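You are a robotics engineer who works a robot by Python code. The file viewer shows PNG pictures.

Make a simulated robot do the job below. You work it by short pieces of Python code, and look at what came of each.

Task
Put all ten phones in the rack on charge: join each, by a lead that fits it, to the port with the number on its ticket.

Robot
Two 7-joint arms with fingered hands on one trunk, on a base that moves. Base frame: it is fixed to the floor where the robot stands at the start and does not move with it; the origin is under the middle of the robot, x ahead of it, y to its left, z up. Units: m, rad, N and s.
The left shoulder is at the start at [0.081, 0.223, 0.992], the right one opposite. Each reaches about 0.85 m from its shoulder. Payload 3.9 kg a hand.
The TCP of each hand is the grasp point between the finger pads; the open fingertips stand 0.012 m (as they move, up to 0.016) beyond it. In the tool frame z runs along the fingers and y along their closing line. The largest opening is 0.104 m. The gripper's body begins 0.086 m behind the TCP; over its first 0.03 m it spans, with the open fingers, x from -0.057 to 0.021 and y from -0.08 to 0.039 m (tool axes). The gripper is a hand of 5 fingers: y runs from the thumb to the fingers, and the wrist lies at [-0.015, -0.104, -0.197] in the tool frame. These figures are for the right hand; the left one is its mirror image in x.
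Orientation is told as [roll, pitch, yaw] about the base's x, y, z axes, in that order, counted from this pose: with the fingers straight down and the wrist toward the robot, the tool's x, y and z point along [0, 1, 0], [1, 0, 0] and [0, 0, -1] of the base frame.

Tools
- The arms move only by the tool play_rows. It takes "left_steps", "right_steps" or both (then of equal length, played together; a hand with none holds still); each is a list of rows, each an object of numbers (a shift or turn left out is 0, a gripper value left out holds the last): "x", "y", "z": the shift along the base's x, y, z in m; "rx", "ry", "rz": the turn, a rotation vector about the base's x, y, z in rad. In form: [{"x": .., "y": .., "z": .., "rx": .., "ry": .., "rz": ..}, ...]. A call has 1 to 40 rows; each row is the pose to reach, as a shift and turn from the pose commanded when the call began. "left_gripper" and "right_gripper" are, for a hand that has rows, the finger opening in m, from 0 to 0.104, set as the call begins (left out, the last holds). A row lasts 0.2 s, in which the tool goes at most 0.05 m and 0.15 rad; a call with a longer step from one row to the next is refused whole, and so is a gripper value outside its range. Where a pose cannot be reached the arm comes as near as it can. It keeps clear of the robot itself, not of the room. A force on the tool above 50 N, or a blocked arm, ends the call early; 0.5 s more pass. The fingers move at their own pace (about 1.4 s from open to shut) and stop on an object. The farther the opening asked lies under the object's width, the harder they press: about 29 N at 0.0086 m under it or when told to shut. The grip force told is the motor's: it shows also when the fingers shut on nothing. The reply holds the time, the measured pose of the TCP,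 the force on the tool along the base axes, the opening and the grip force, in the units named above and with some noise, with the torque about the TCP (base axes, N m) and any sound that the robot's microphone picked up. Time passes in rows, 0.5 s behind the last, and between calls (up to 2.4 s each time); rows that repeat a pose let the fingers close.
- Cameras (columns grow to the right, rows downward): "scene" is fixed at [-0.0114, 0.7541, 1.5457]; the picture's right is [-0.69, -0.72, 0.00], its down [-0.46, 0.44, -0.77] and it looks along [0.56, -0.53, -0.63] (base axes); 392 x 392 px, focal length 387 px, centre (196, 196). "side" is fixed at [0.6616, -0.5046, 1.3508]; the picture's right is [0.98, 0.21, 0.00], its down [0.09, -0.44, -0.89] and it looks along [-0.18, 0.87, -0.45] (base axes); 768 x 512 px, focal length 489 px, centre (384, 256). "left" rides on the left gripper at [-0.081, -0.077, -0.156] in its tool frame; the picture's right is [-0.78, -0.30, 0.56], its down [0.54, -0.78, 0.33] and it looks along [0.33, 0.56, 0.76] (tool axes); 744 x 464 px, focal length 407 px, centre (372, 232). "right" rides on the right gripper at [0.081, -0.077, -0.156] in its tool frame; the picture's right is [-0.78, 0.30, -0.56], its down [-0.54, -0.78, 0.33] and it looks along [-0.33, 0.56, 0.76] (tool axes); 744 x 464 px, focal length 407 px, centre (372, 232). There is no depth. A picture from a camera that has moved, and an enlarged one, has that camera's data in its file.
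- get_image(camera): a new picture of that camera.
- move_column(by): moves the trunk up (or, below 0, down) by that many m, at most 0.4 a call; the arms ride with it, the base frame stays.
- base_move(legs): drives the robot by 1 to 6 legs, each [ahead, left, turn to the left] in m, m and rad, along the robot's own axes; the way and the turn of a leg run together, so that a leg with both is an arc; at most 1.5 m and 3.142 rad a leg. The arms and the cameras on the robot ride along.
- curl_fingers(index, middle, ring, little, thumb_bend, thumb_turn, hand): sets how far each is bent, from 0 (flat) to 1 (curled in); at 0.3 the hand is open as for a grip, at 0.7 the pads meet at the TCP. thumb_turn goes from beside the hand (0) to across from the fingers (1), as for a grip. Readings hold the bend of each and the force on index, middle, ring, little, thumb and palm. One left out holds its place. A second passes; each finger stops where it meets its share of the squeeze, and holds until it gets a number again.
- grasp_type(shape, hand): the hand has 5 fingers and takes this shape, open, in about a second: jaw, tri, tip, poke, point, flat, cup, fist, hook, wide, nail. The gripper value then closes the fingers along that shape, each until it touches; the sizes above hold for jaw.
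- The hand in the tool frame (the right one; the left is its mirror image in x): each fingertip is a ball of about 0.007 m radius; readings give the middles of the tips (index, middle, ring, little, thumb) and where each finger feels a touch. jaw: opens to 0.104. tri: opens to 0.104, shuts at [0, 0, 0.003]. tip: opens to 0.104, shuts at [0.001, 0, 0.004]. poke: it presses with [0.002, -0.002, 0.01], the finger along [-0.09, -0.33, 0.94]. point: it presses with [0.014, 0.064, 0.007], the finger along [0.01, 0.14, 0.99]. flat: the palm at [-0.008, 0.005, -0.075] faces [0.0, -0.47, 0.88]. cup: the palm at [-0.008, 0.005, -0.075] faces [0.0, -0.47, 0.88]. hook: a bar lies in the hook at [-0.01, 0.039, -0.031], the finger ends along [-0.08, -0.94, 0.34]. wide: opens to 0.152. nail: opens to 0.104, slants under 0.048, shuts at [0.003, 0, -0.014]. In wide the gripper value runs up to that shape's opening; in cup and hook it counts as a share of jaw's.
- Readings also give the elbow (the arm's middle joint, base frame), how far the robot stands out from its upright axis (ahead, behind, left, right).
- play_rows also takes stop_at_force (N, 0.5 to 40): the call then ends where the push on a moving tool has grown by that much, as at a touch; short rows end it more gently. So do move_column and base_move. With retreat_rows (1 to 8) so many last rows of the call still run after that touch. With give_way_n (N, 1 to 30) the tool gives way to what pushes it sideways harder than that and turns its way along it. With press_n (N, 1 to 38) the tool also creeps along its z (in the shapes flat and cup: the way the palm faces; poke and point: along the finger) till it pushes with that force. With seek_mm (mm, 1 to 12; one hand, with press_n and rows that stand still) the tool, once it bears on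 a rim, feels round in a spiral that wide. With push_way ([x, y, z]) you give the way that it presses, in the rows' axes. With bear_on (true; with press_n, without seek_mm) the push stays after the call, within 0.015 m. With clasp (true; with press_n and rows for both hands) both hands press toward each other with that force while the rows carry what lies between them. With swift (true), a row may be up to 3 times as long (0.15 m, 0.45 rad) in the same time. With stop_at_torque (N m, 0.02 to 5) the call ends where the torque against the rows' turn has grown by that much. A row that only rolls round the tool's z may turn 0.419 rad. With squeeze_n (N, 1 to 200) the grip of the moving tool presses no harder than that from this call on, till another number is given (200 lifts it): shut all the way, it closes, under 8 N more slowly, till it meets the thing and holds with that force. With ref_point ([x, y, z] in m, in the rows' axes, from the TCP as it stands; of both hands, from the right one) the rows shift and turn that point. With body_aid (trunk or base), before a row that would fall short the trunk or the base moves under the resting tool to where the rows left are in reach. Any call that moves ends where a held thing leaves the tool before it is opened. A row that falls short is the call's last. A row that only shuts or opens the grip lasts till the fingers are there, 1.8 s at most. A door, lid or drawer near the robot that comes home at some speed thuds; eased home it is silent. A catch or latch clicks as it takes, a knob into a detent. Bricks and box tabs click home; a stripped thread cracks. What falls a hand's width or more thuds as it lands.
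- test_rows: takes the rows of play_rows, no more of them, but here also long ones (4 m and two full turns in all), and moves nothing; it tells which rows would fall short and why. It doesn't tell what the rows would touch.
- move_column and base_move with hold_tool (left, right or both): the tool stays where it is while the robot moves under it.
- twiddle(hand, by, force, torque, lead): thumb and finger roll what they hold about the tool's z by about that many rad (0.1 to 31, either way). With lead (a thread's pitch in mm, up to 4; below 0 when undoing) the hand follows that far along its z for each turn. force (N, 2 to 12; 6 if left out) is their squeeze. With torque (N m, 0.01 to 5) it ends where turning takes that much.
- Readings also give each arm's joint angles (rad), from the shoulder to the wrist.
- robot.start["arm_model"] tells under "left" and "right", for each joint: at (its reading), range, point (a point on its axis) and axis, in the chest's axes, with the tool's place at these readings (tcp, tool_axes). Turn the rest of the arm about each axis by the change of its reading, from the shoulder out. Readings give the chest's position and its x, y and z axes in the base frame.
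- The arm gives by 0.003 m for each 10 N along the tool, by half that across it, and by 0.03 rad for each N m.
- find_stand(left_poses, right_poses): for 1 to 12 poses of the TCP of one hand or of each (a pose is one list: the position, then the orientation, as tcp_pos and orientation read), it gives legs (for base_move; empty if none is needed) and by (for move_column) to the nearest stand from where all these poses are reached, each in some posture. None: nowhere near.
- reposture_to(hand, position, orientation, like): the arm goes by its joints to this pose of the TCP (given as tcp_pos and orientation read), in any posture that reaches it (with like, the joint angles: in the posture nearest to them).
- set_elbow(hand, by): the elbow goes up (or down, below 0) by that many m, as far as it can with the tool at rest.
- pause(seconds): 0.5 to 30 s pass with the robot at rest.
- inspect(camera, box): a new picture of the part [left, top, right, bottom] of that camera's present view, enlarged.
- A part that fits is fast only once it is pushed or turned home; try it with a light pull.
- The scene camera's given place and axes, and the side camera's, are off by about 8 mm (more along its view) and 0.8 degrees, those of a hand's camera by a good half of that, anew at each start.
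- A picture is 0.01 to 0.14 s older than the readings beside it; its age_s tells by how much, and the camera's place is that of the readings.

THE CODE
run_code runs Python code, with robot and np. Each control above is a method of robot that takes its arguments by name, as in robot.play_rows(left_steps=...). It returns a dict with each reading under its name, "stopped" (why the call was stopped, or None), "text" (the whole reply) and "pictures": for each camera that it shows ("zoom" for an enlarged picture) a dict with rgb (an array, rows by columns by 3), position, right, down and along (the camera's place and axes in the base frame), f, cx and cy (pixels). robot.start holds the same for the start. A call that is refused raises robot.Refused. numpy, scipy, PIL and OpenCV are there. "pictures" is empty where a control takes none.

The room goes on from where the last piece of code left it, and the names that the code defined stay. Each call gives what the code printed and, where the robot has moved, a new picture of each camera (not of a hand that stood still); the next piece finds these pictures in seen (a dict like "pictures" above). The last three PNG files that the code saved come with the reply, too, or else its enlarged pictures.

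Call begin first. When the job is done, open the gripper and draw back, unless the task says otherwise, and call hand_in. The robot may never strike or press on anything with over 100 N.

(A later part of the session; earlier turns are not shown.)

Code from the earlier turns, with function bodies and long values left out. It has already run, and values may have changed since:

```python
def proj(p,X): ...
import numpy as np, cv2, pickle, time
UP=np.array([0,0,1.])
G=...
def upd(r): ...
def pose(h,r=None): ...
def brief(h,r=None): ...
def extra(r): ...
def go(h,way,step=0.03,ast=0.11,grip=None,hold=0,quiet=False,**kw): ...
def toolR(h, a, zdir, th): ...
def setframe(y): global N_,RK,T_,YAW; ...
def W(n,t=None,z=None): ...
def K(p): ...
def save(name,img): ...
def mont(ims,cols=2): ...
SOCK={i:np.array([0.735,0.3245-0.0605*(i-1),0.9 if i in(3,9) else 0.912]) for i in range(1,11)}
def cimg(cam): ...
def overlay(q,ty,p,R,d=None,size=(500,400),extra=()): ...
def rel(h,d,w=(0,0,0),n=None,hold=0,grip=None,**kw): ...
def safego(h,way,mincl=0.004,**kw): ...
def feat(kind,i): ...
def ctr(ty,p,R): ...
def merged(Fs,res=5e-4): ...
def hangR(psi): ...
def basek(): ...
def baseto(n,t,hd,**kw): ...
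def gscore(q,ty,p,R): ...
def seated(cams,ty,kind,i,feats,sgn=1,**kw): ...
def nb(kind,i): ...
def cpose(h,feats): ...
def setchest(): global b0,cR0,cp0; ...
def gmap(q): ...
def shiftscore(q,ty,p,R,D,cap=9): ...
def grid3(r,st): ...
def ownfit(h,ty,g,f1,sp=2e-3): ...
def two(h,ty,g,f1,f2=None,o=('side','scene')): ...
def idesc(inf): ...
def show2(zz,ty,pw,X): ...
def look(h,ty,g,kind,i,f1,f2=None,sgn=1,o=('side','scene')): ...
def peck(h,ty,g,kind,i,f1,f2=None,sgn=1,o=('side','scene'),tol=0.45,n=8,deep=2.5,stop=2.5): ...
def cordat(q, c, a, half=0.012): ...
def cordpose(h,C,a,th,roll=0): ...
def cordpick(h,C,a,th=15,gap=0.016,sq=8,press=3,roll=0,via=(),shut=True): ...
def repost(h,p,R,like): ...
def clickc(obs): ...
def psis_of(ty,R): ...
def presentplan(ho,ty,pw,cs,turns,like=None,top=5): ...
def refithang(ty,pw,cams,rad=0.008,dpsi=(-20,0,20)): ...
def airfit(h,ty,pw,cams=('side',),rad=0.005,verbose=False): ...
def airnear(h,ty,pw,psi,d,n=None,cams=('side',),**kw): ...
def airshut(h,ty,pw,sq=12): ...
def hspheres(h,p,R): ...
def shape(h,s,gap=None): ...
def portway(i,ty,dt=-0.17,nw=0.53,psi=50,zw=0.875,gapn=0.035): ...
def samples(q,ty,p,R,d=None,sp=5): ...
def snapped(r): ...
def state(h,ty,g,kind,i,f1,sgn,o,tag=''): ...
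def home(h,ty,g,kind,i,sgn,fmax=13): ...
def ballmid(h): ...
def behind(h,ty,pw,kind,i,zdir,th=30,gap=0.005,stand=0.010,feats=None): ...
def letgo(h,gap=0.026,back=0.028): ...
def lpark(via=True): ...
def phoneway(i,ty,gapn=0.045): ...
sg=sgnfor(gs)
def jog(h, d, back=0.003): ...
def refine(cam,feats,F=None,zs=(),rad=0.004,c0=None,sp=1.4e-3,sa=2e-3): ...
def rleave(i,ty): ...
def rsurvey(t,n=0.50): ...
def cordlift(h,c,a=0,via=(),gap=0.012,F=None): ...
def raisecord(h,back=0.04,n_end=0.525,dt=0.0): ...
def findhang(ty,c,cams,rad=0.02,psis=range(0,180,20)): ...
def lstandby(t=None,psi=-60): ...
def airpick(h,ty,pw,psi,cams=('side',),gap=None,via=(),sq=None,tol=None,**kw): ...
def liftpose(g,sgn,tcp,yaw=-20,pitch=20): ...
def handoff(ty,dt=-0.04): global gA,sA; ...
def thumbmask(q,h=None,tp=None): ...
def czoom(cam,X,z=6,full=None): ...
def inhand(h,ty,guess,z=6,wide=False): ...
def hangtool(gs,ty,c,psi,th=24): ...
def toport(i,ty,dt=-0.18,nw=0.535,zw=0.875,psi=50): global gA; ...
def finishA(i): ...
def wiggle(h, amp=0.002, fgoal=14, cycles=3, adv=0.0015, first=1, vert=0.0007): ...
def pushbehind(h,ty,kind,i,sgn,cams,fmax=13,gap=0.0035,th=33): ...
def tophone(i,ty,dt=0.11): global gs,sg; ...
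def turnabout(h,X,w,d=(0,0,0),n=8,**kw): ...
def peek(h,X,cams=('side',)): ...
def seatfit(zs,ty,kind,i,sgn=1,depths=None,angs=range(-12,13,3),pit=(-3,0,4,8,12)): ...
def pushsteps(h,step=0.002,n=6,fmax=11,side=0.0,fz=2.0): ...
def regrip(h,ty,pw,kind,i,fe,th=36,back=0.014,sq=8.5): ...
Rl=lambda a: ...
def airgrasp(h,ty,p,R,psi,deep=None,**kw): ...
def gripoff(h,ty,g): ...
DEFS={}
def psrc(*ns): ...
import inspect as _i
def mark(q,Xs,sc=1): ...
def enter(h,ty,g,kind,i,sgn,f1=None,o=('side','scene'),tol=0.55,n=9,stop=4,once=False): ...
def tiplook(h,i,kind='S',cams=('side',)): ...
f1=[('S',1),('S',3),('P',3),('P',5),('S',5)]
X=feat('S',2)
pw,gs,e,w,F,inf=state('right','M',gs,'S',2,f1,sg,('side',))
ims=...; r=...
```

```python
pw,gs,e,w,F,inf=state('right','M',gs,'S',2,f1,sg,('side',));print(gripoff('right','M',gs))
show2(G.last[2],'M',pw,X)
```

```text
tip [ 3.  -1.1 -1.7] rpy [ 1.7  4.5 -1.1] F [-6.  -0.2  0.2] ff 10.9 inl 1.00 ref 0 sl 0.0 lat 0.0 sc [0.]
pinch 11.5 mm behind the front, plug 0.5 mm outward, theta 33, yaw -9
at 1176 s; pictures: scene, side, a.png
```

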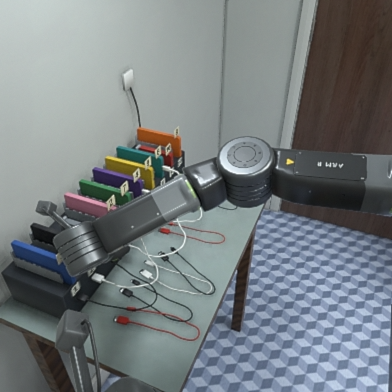

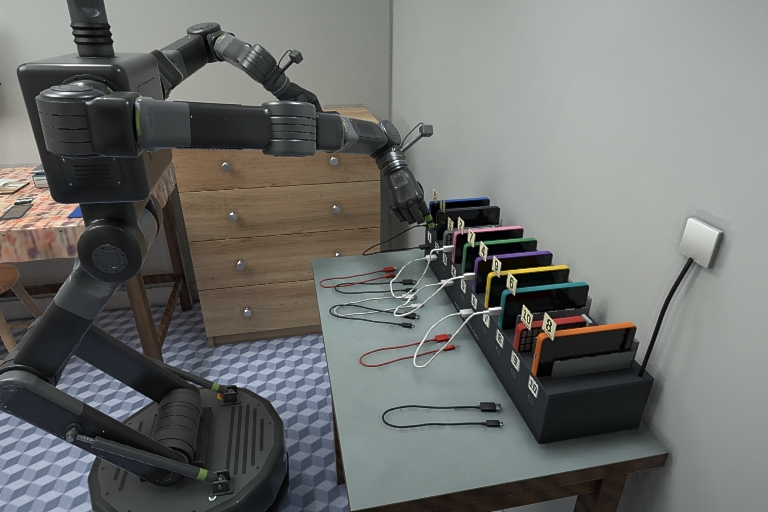

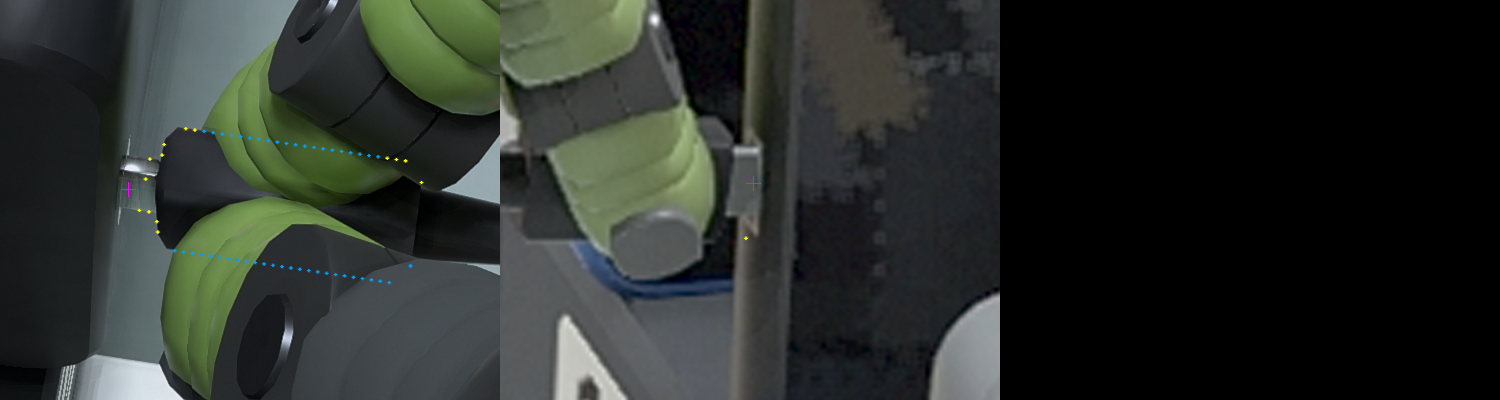

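```python
ims=[]
for k in range(5):
    r=rel('right',W(0.0013,0,-0.0008 if k==0 else -0.0002),n=3,hold=2);F=K(np.array(r['right_mean force']));print(np.round((K(pose('right')[0])-K(X))*1000,1),np.round(F,2),r['right_finger forces'][::4],extra(r));ims+=tiplook('right',2)
    if snapped(r) or F[0]<-10 or abs(F[2])>2.5:break
save('a.png',mont([cv2.resize(i,(375,300)) for i in ims],4))
```

```text
[-16.3   0.8   5.3] [-6.83 -0.96  0.65] [10.7, 10.4] []
  ! ['heard: snap']
[-12.4  -0.1   3.5] [-5.95  0.08  0.4 ] [10.5, 10.8] ['heard: snap']
at 1178 s; pictures: scene, side, a.png
```

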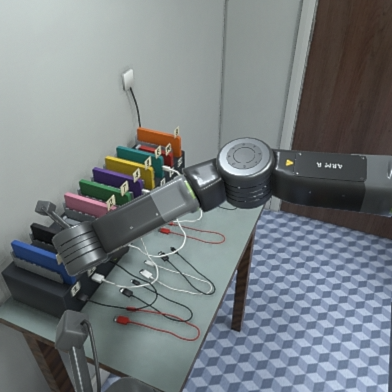

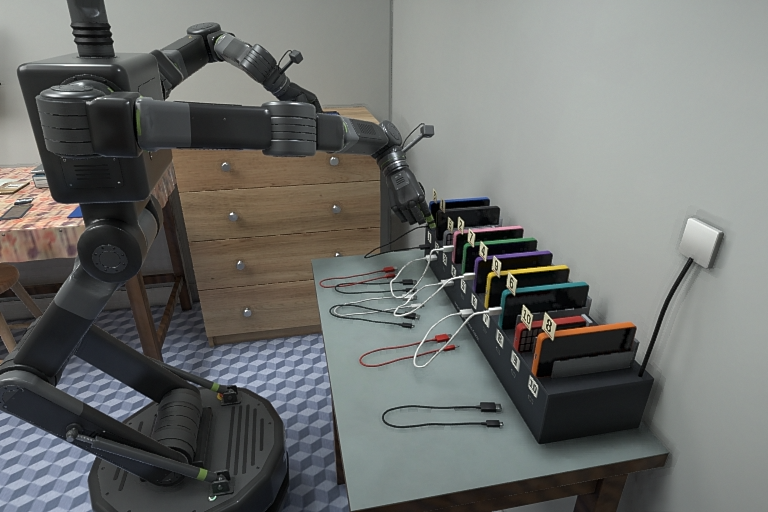

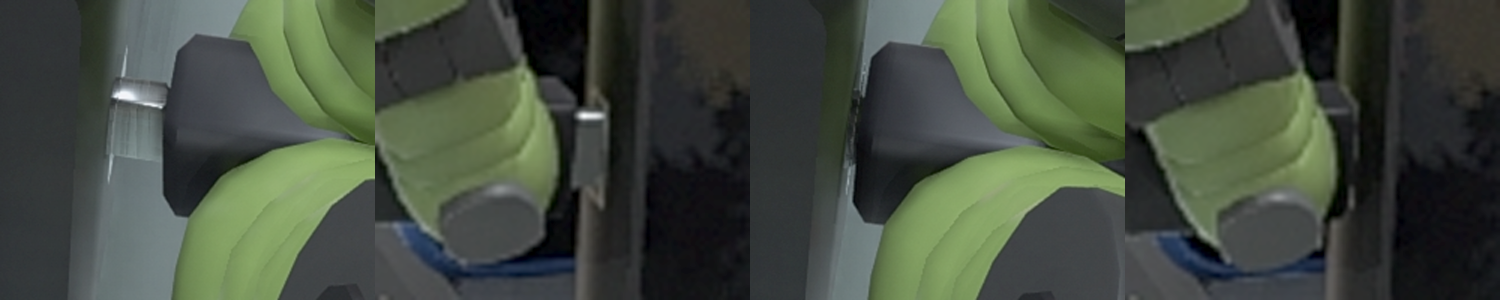

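```python
pw=rleave(2,'M')
G.clip=None
r=rsurvey(0.20,0.47);print(brief('right'))
```

```text
seated? tip n,t,z [ 5.2  0.4 -0.1]  roll,pitchdown,yaw [ 0.4 -1.1 -1.7] of 5.5 inl 0.97 score 14.3
right p=[0.3528 0.3686 1.0322] o=[ 0.263  0.003 -0.523] F=[0.8, -0.8, 0.2] gap=0.0307 grip=0.1 ff=[0.0, 0.1, 0.1, 0.0, 0.1, 0.0] q=[2.122, 0.644, -2.009, 2.351, -1.89, 1.635, -0.468] stop=None
at 1188 s; pictures: scene, right, side, a.png
```

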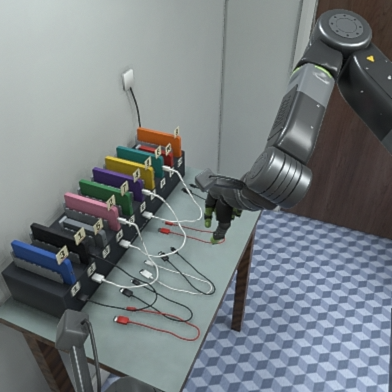

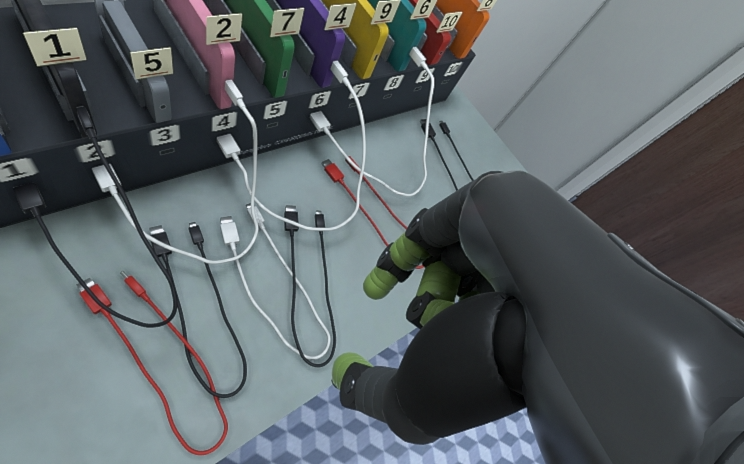

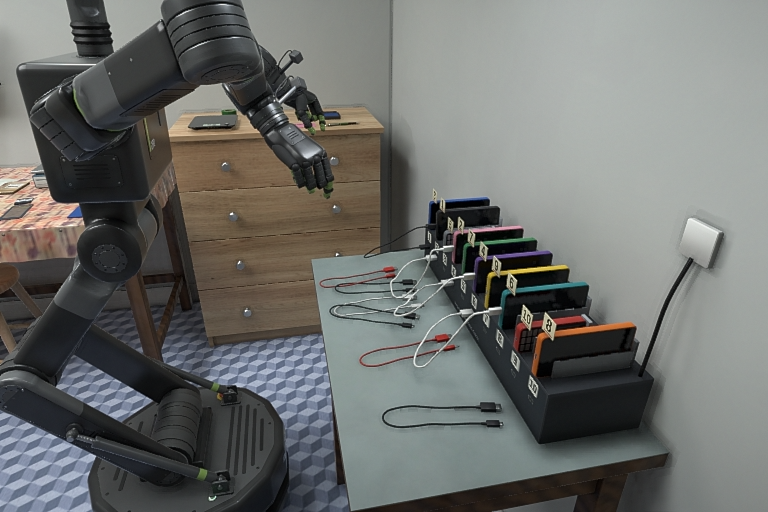

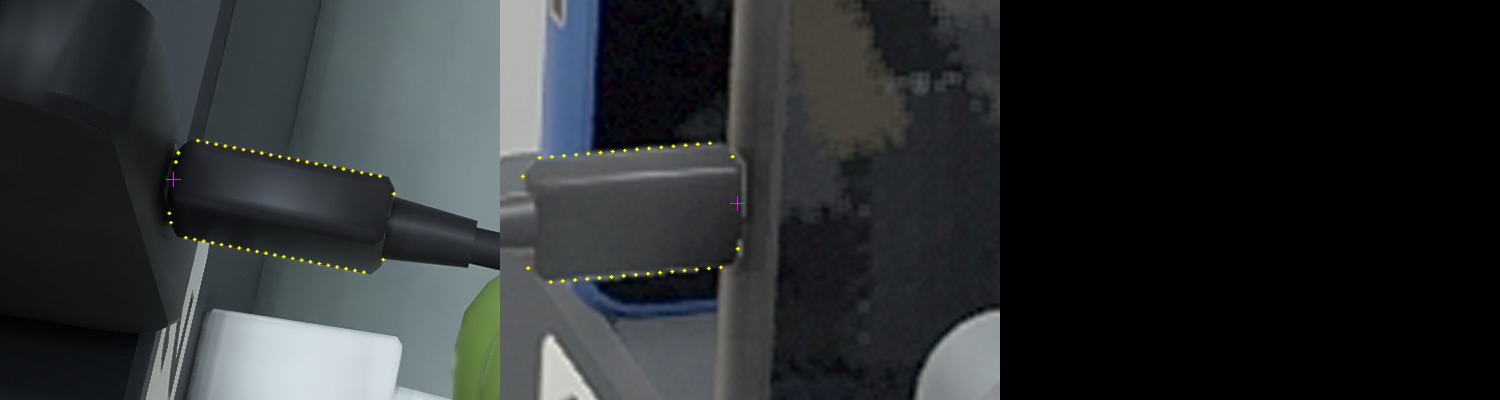

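```python
F1=cimg('right')
baseto(0.075,0.075,0)
r=safego('right',[(W(0.47,0.13,1.02),toolR('right',N_*0.9+T_*0.3,-UP,10))],hold=1);print(brief('right'))
F2=cimg('right');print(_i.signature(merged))
save('a.png',merged([F2,F1]))
for n in (0.53,0.55,0.57):
    C,s=cordat(F2,(n,0.176),0);print(np.round(K(C),4),s)
```

```text
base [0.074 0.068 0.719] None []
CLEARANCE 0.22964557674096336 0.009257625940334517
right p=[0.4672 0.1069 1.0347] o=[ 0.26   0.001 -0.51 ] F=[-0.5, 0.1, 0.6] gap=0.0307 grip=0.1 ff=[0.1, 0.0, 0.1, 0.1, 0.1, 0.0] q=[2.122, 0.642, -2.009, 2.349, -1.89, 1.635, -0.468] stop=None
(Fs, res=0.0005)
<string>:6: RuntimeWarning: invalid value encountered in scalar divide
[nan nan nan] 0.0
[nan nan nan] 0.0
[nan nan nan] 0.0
at 1191 s; pictures: scene, right, left, side, a.png
```

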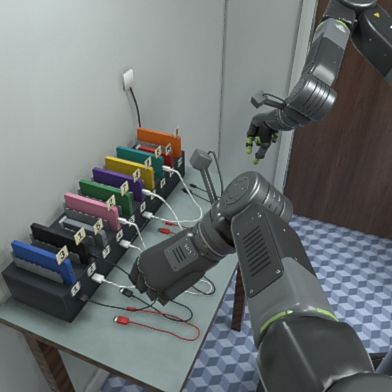

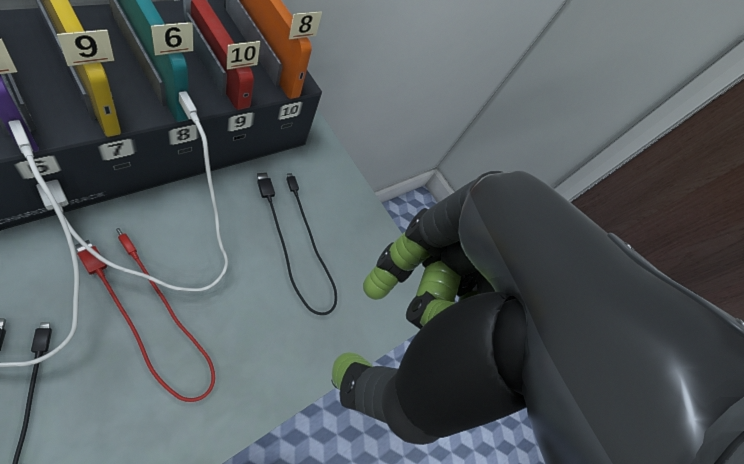

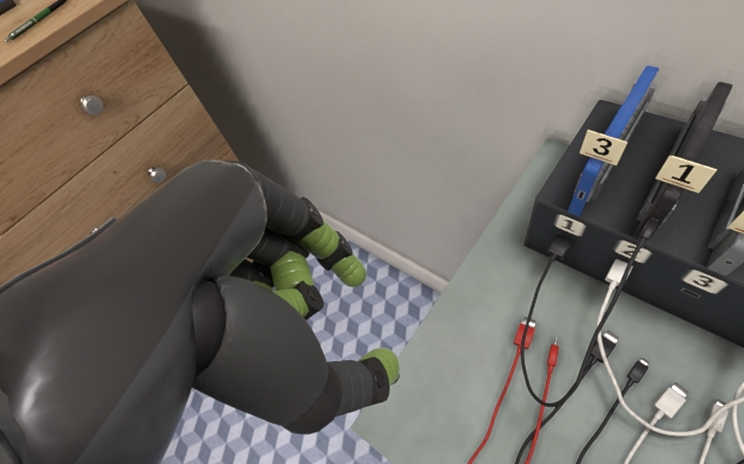

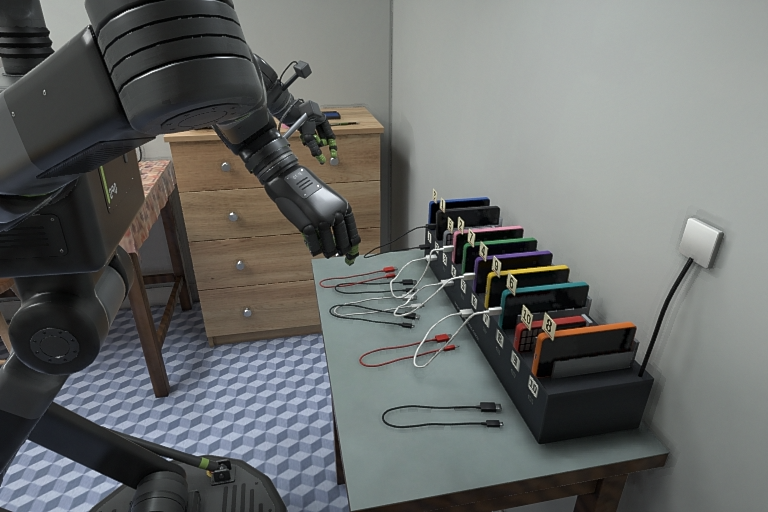

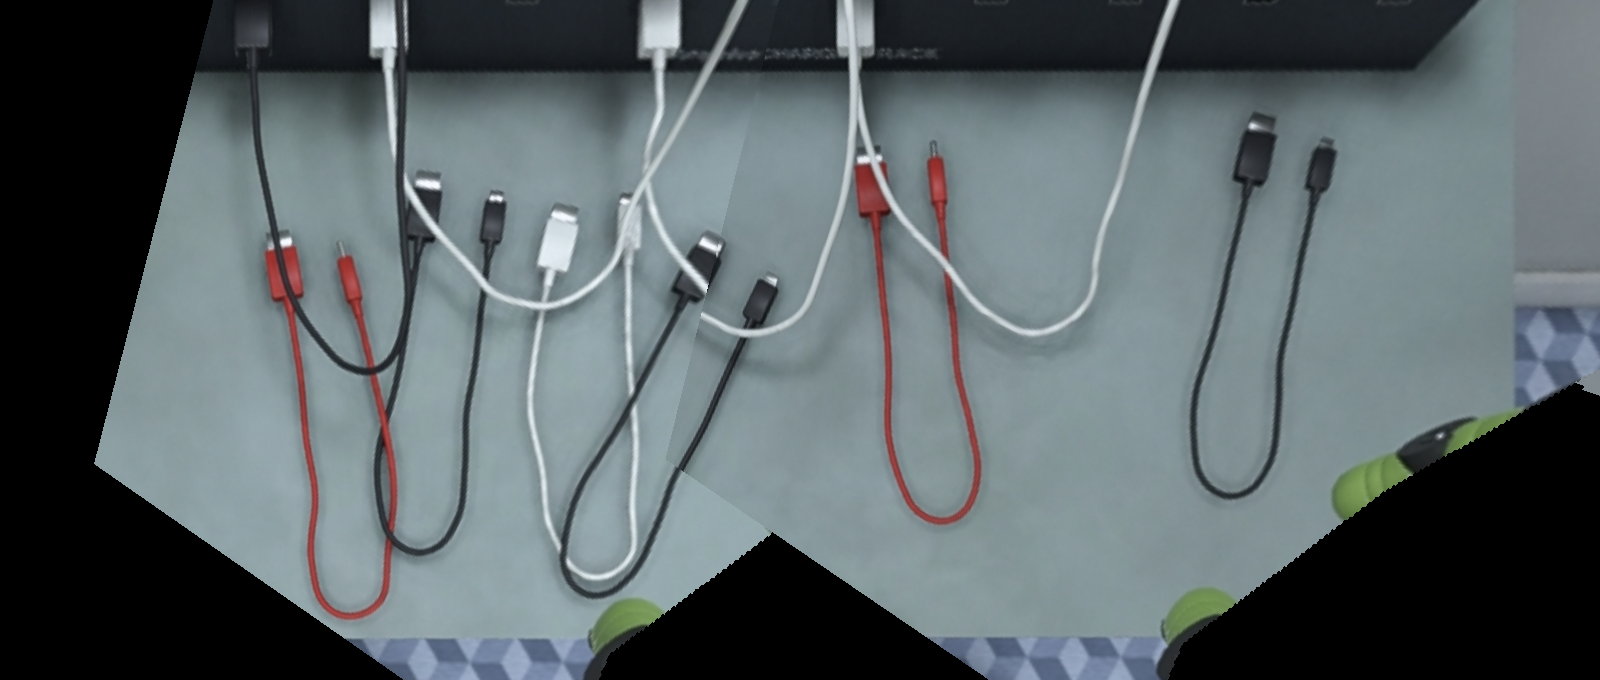

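```python
p,R=pose('left');r=safego('left',[(W(0.48,0.47,1.06),R)],hold=1);print(brief('left'))
for n in (0.53,0.55,0.57):
    C,s=cordat(F1,(n,0.178),0);print(np.round(K(C),4),s)
C,s=cordat(F1,(0.548,0.178),0)
ok=cordlift('right',K(C)[:2],a=0,gap=0.012);print(ok,brief('right'))
```

```text
left p=[0.2581 0.6199 1.0592] o=[-0.438 -0.001  1.353] F=[-0.5, 0.8, -0.2] gap=0.0362 grip=0.0 ff=[0.1, 0.0, 0.0, 0.0, 0.1, 0.0] q=[2.246, 1.59, -2.054, 2.314, -2.168, 1.388, -1.304] stop=None
[0.53   0.1728 0.7807] 71.20149023382973
[0.55   0.1766 0.7807] 72.20388781007054
[0.57   0.1795 0.7807] 69.25905555307084
UNREACH right hand would fall short: row 4 (row 4: joint 2, 6 at its end (1 is at the shoulder); short by 0.016 m and 0.035 rad; no clear posture reaches the last pose from here; it does with the base 0.1 m ahead and 0.0 to the left; it does with the tool turned by [0.244, 0.105, 0.0] rad about the base axes; with body_aid the robot looks for a place from which the rows are in reach)
right fingertips at t
False right p=[0.4682 0.1041 1.0329] o=[ 0.261  0.002 -0.51 ] F=[0.5, 0.0, 0.4] gap=0.0307 grip=0.0 ff=[0.0, 0.0, 0.1, 0.0, 0.0, 0.0] q=[2.122, 0.642, -2.009, 2.349, -1.89, 1.635, -0.468] stop=None
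at 1193 s; pictures: scene, left, side
```

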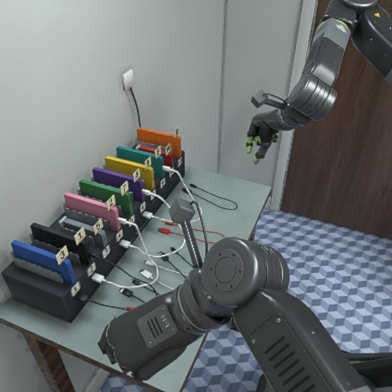

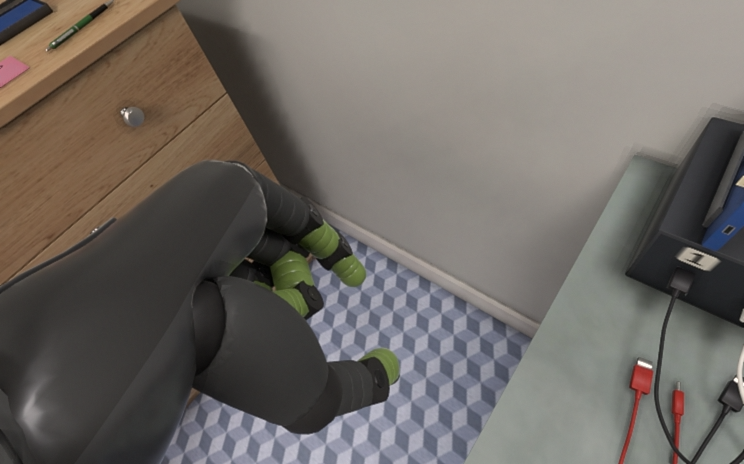

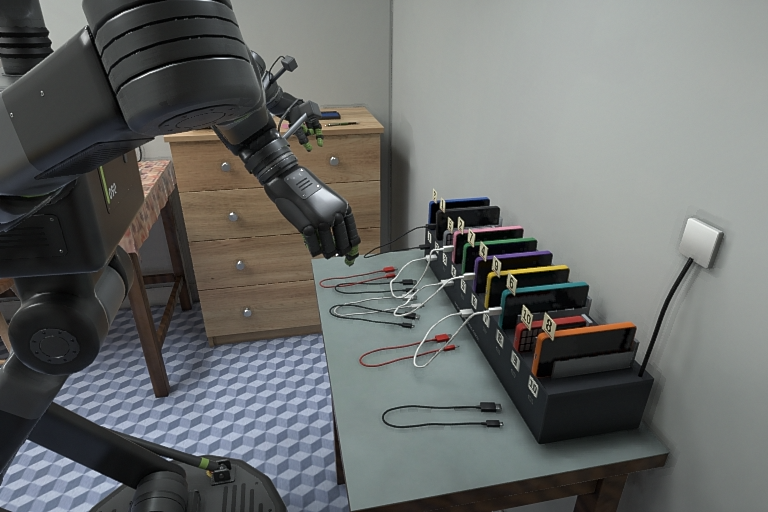

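```python
baseto(0.075,0.225,0)
ok=cordlift('right',K(C)[:2],a=8,gap=0.012);print(ok,brief('right'))
```

```text
base [ 0.08   0.226 -0.198] None []
cord [0.5479 0.1769 0.7807] 75
off [ 3.  -0.1  0.6] [3.1, 0.0, 0.0, 0.0, 0.5, 0.0] [[0.006, 0.0155, -0.0066], None, None, None, [0.0025, -0.0129, -0.0067]]
lift 0.0 [0.1, 0.1] None
True right p=[0.4348 0.3777 0.7969] o=[ 0.     0.002 -1.021] F=[0.8, -0.5, -0.6] gap=0.0 grip=4.8 ff=[0.1, 0.0, 0.1, 0.0, 0.1, 0.1] q=[1.435, -0.005, -2.004, 1.225, -1.852, 1.7, -0.4] stop=None
at 1209 s; pictures: scene, right, left, side, a.png
```

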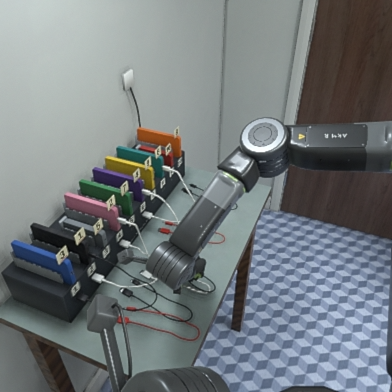

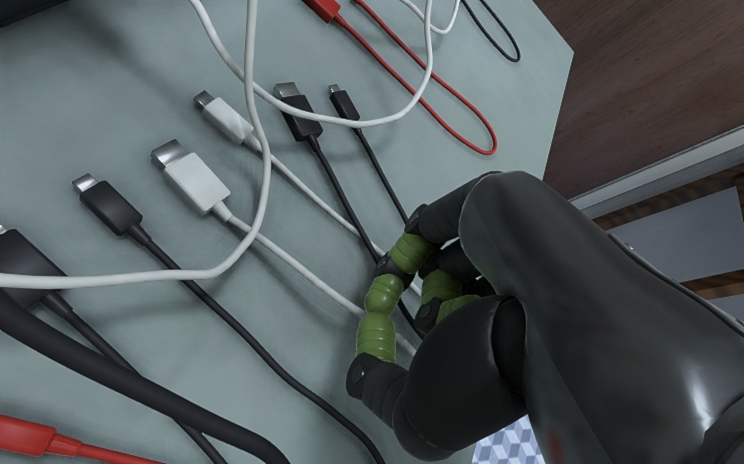

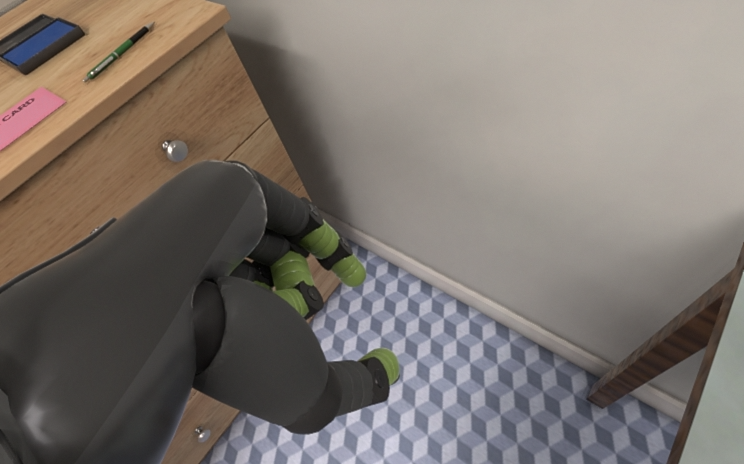

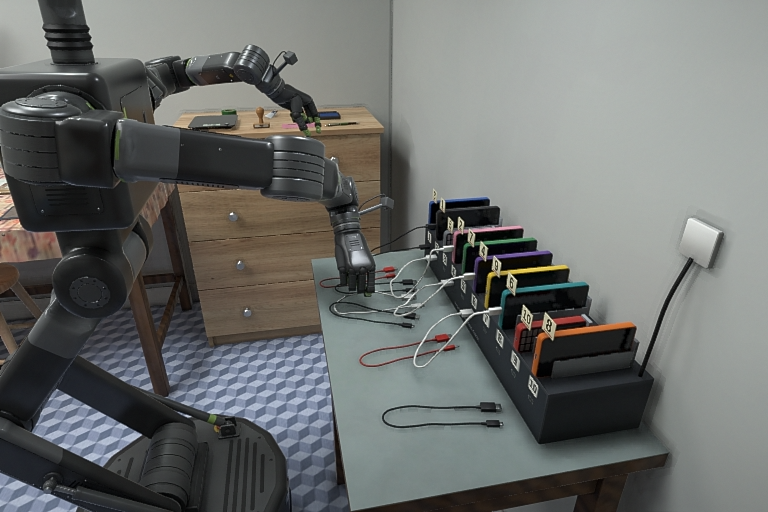

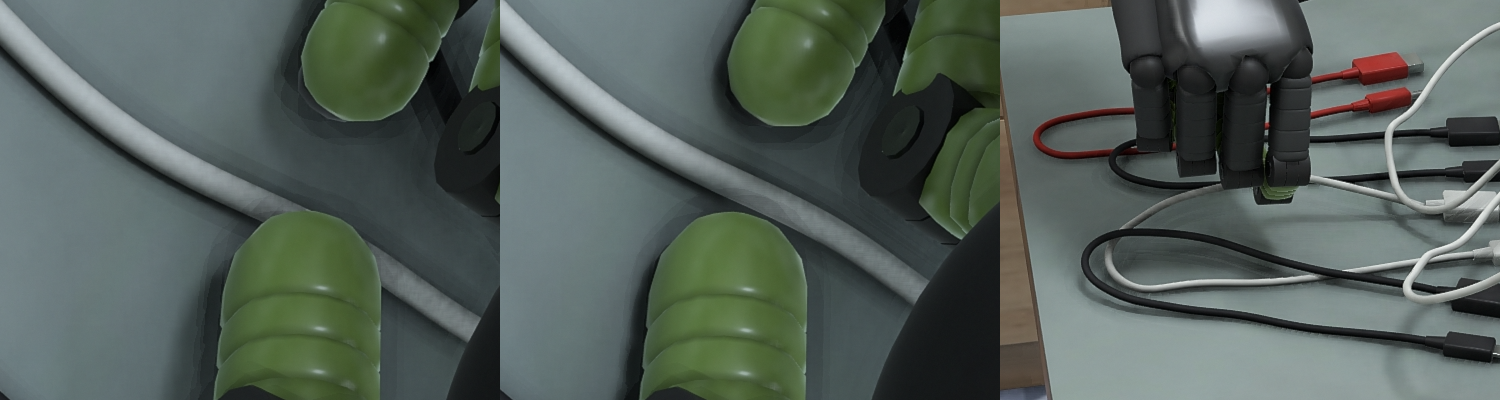

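```python
p,R=pose('right')
r=go('right',[(p+W(-0.025,0.012,0.0),R),(p+W(-0.04,0.05,0.008),R)],step=0.006,hold=2);print(brief('right'))
save('a.png',czoom('side',W(0.53,0.17,0.8),z=3.5)['rgb'])
```

```text
right p=[0.3754 0.4078 0.8057] o=[ 0.     0.002 -1.021] F=[0.41, 0.23, -0.13] gap=0.0 grip=4.7 ff=[0.0, 0.1, 0.1, 0.1, 0.0, 0.0] q=[1.304, -0.068, -1.808, 1.262, -1.993, 1.894, -0.323] stop=None
at 1211 s; pictures: scene, right, side, a.png
```

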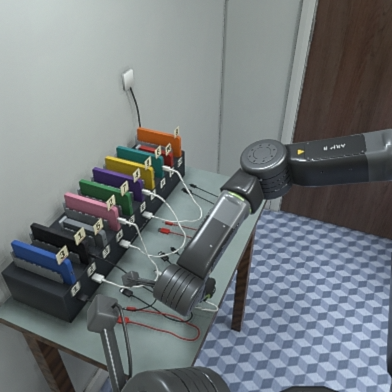

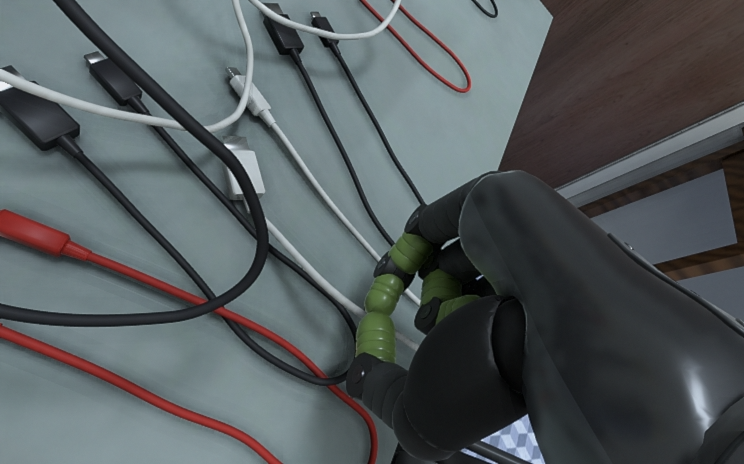

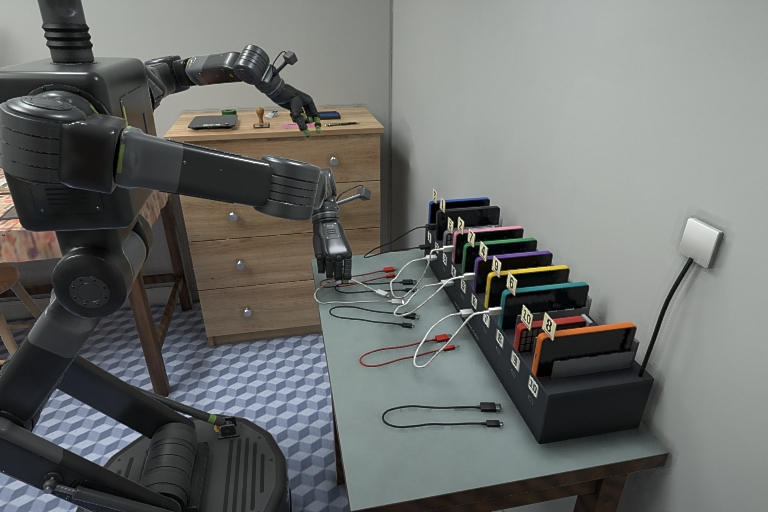

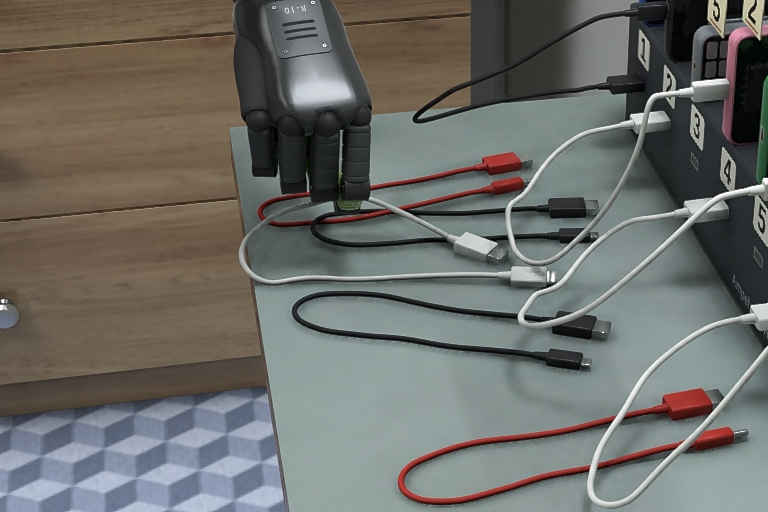

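```python
r=raisecord('right',back=0.0,n_end=0.52,dt=-0.01);print(brief('right'))
r=lstandby();print(brief('left'))
bt=basek()[1]
r=safego('right',[(W(0.525,bt-0.01,1.005),toolR('right',hangR(45),-UP,0))],step=0.015,ast=0.04,hold=2);print(brief('right'))
upd(robot.pause(seconds=1.5))
pw,inf=findhang('A',pose('right')[0]+hangR(45)*0.028-UP*0.12,['side','right'])
```

```text
right p=[0.3945 0.406  1.0047] o=[ 0.     0.002 -1.021] F=[0.08, 0.05, 0.24] gap=0.0 grip=4.7 ff=[0.0, 0.1, 0.0, 0.0, 0.0, 0.1] q=[1.829, -0.021, -1.831, 1.421, -1.511, 1.958, -0.354] stop=None
left p=[0.2655 0.6223 0.9699] o=[ 0.91  -0.007 -2.211] F=[-0.4, -0.3, 0.2] gap=0.0362 grip=0.0 ff=[0.0, 0.1, 0.0, 0.1, 0.0, 0.0] q=[1.686, 1.183, -1.984, 1.621, -0.428, 1.251, 0.234] stop=None
right p=[0.3957 0.4049 1.004 ] o=[ 0.001 -0.003 -0.381] F=[0.24, 0.57, -0.26] gap=0.0 grip=4.6 ff=[0.0, 0.0, 0.0, 0.1, 0.0, 0.0] q=[1.951, 0.079, -1.948, 1.737, -1.717, 1.649, -0.752] stop=None
centre [0.5653 0.2346 0.8783] axis [ 0.03 -0.02 -1.  ] psi 170 inl 0.90 score 5.8 [[0.1, -0.0], [0.6, 2.3]] from guess [ 0.022 -0.001 -0.006]
at 1230 s; pictures: scene, right, left, side, a.png
```

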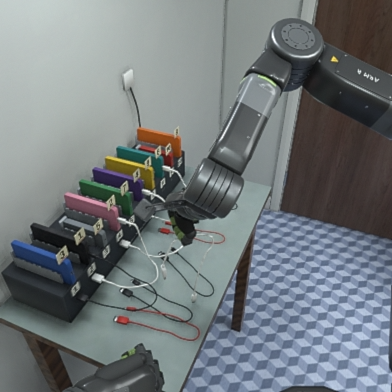

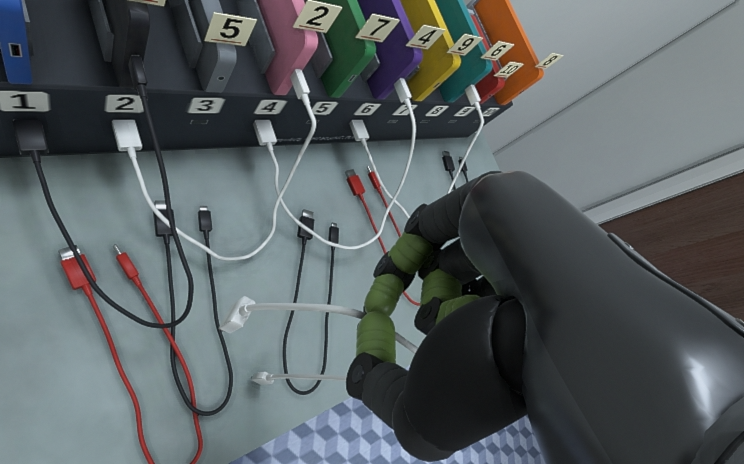

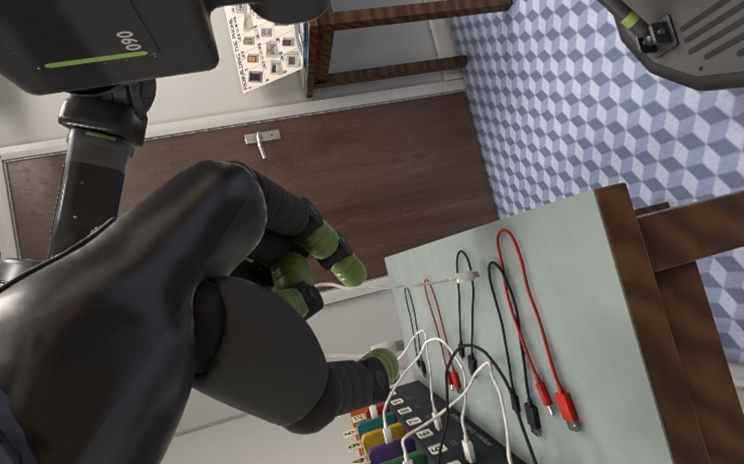

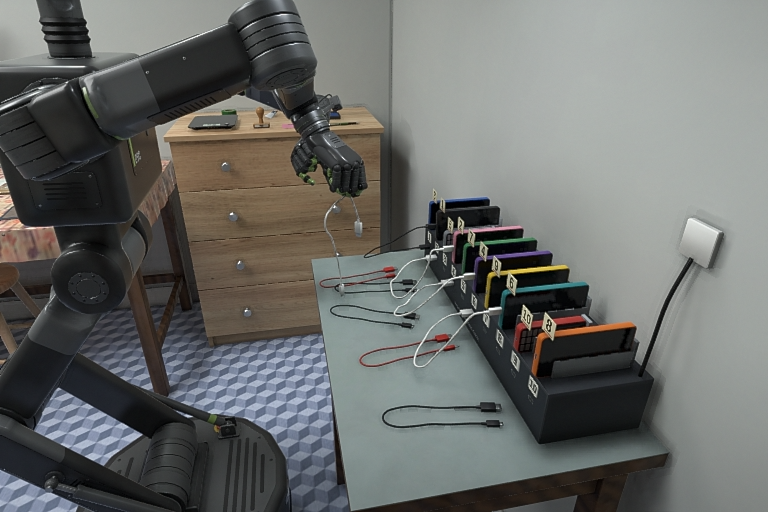

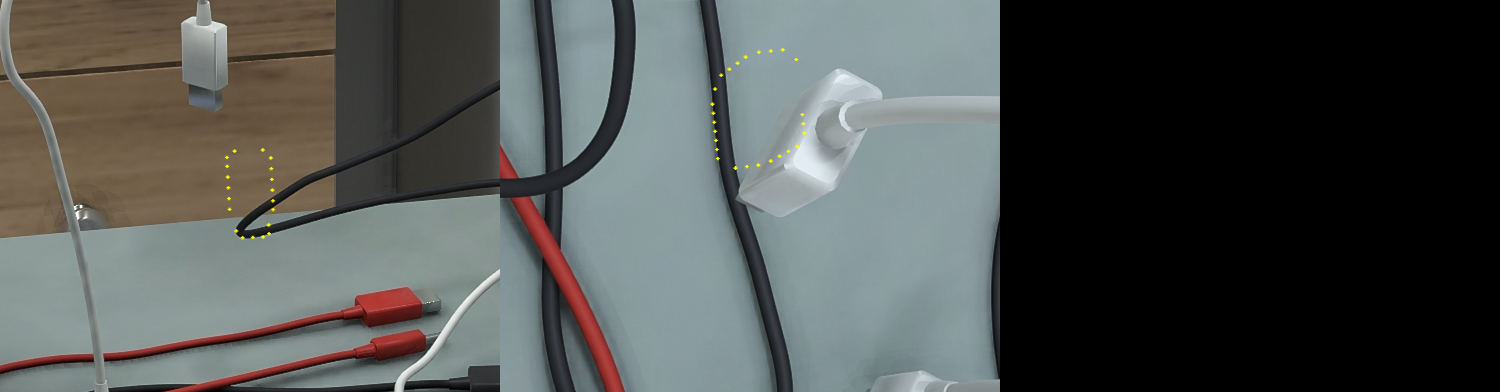

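```python
pw,inf=findhang('A',pose('right')[0]+hangR(45)*0.03-UP*0.075,['side','right'])
print(psis_of('A',pw[1]))
psrc('presentplan','refithang')
```

```text
(ty, c, cams, rad=0.02, psis=range(0, 180, 20))
centre [0.5511 0.2448 0.9273] axis [-0.  0. -1.] psi 133 inl 0.97 score 10.7 [[-0.4, -0.0], [-2.2, -8.1]] from guess [ 0.007  0.008 -0.002]
[np.float64(43.28832758150915)]
# lib14.py
# lib14.py
at 1230 s; pictures: a.png
```

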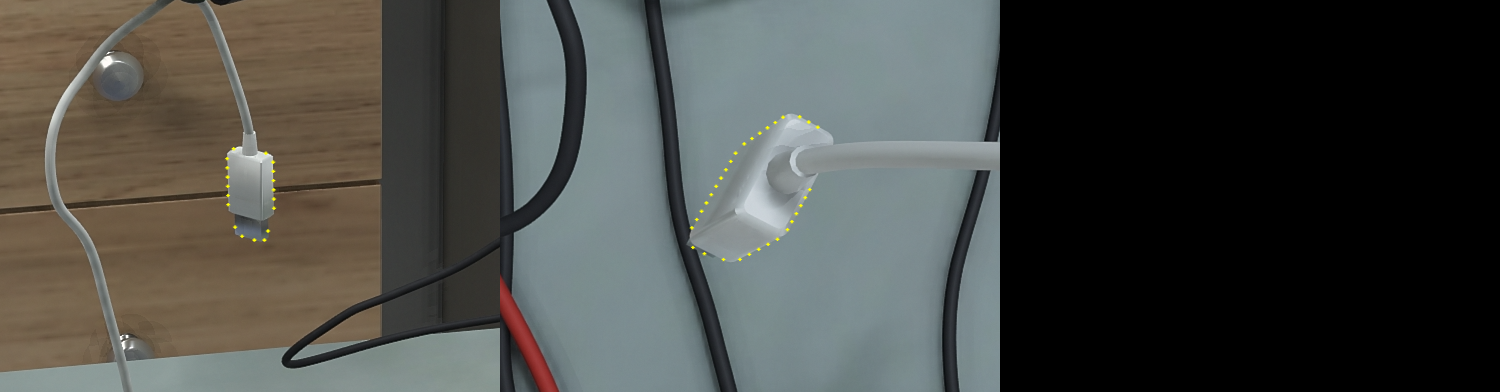

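```python
psrc('fam') if 'fam' in DEFS else None
out=presentplan('right','A',pw,[W(0.55,0.245,0.927),W(0.55,0.20,0.93),W(0.52,0.24,0.93)],range(-120,121,15),top=14)
```

```text
c [0.55 0.2  0.93] turn 60 psi -77 marg 0.56 0.68 0.61 pair 0.042 clear 0.100
c [0.52 0.24 0.93] turn 60 psi -77 marg 0.51 0.70 0.61 pair 0.042 clear 0.138
c [0.55 0.25 0.93] turn 60 psi -77 marg 0.62 0.63 0.54 pair 0.042 clear 0.116
c [0.55 0.2  0.93] turn 75 psi -62 marg 0.63 0.94 0.84 pair 0.042 clear 0.137
c [0.52 0.24 0.93] turn 75 psi -62 marg 0.56 0.90 0.73 pair 0.042 clear 0.145
c [0.55 0.25 0.93] turn 75 psi -62 marg 0.69 0.91 0.85 pair 0.042 clear 0.136
c [0.52 0.24 0.93] turn 90 psi -47 marg 0.50 0.70 0.47 pair 0.042 clear 0.145
c [0.55 0.25 0.93] turn 90 psi -47 marg 0.40 0.82 0.58 pair 0.042 clear 0.128
c [0.52 0.24 0.93] turn 45 psi -92 marg 0.49 0.43 0.31 pair 0.042 clear 0.096
c [0.55 0.2  0.93] turn 45 psi -92 marg 0.53 0.37 0.28 pair 0.042 clear 0.063
c [0.55 0.2  0.93] turn 90 psi -47 marg 0.30 0.84 0.57 pair 0.042 clear 0.130
c [0.55 0.25 0.93] turn 45 psi -92 marg 0.60 0.33 0.22 pair 0.042 clear 0.076
c [0.55 0.2  0.93] turn -15 psi 28 marg 0.33 0.54 0.34 pair -0.008 clear 0.145
c [0.55 0.25 0.93] turn -15 psi 28 marg 0.32 0.44 0.34 pair -0.008 clear 0.142
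at 1230 s; pictures: none, as the robot has not moved
```

```python
out=presentplan('right','A',pw,[W(0.545,0.235,0.935)],[68],top=1);_,Hp,psi,P2,_t=out[0]
r=safego('right',[Hp],step=0.01,ast=0.04,hold=2);print(brief('right'))
upd(robot.pause(seconds=2))
pw,inf=findhang('A',ctr('A',*P2),['side','right'],rad=0.012);print(psis_of('A',pw[1]))
```

```text
c [0.55 0.24 0.94] turn 68 psi -69 marg 0.62 0.80 0.73 pair 0.042 clear 0.141
right p=[0.4368 0.4045 1.0117] o=[-0.001  0.001  0.801] F=[0.0, -0.04, -0.35] gap=0.0 grip=5.2 ff=[0.0, 0.1, 0.1, 0.0, 0.1, 0.0] q=[1.96, 0.475, -1.984, 1.894, -1.962, 0.929, -1.918] stop=None
centre [0.5465 0.2491 0.9261] axis [ 0.01  0.04 -1.  ] psi 169 inl 0.78 score 12.6 [[0.2, -0.1], [-4.3, 2.1]] from guess [ 0.002  0.014 -0.009]
[np.float64(79.26568236711117), np.float64(-100.73431763288883)]
at 1239 s; pictures: scene, right, side, a.png
```

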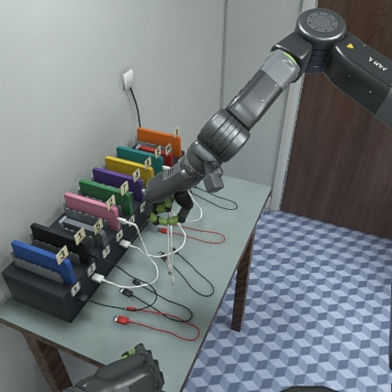

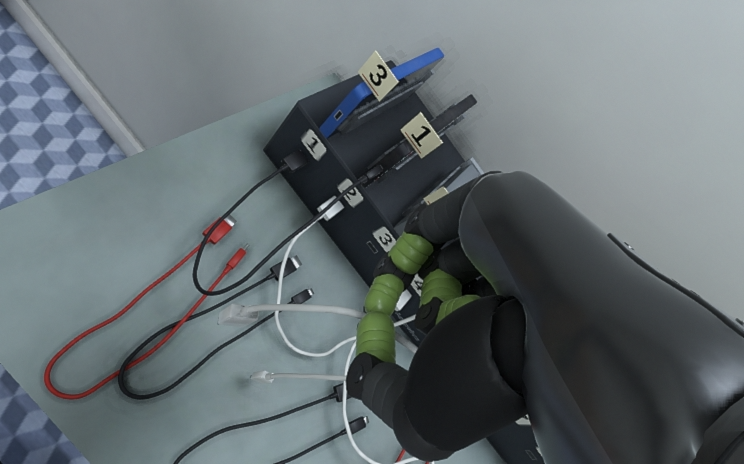

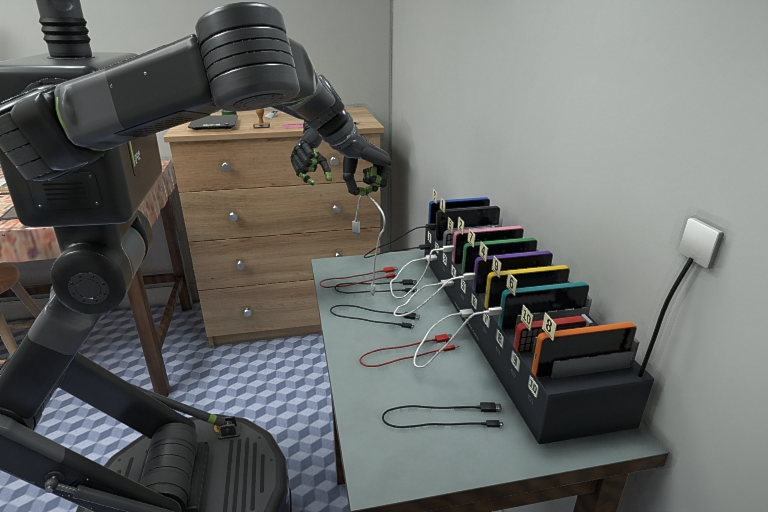

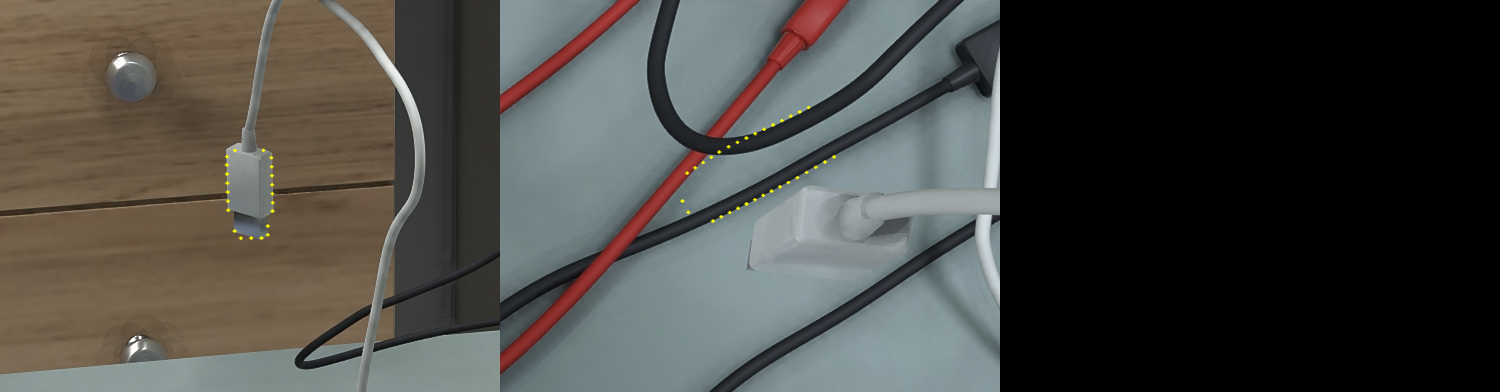

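```python
upd(robot.pause(seconds=2))
pw,inf=findhang('A',ctr('A',*P2),['side','right'],rad=0.005);print(psis_of('A',pw[1]))
im1=G.hq
upd(robot.pause(seconds=1))
pw2,inf=refithang('A',pw,['side','right']);print(psis_of('A',pw2[1]))
save('b.png',mont([overlay(q,'A',*pw2,size=(500,392)) for q in G.hq],3))
```

```text
centre [0.5439 0.229  0.9351] axis [ 0.01  0.04 -1.  ] psi 168 inl 0.79 score 9.6 [[-0.1, 0.0], [0.9, -1.8]] from guess [-0.001 -0.006  0.   ]
[np.float64(78.23217151462455), np.float64(-101.76782848537545)]
centre [0.5439 0.2287 0.9356] axis [ 0.    0.01 -1.  ] psi 172 inl 0.90 score 8.9 [[-0.0, 0.0], [-0.9, -1.4]]
[np.float64(81.70446787699757), np.float64(-98.29553212300243)]
at 1242 s; pictures: scene, side, a.png, b.png
```

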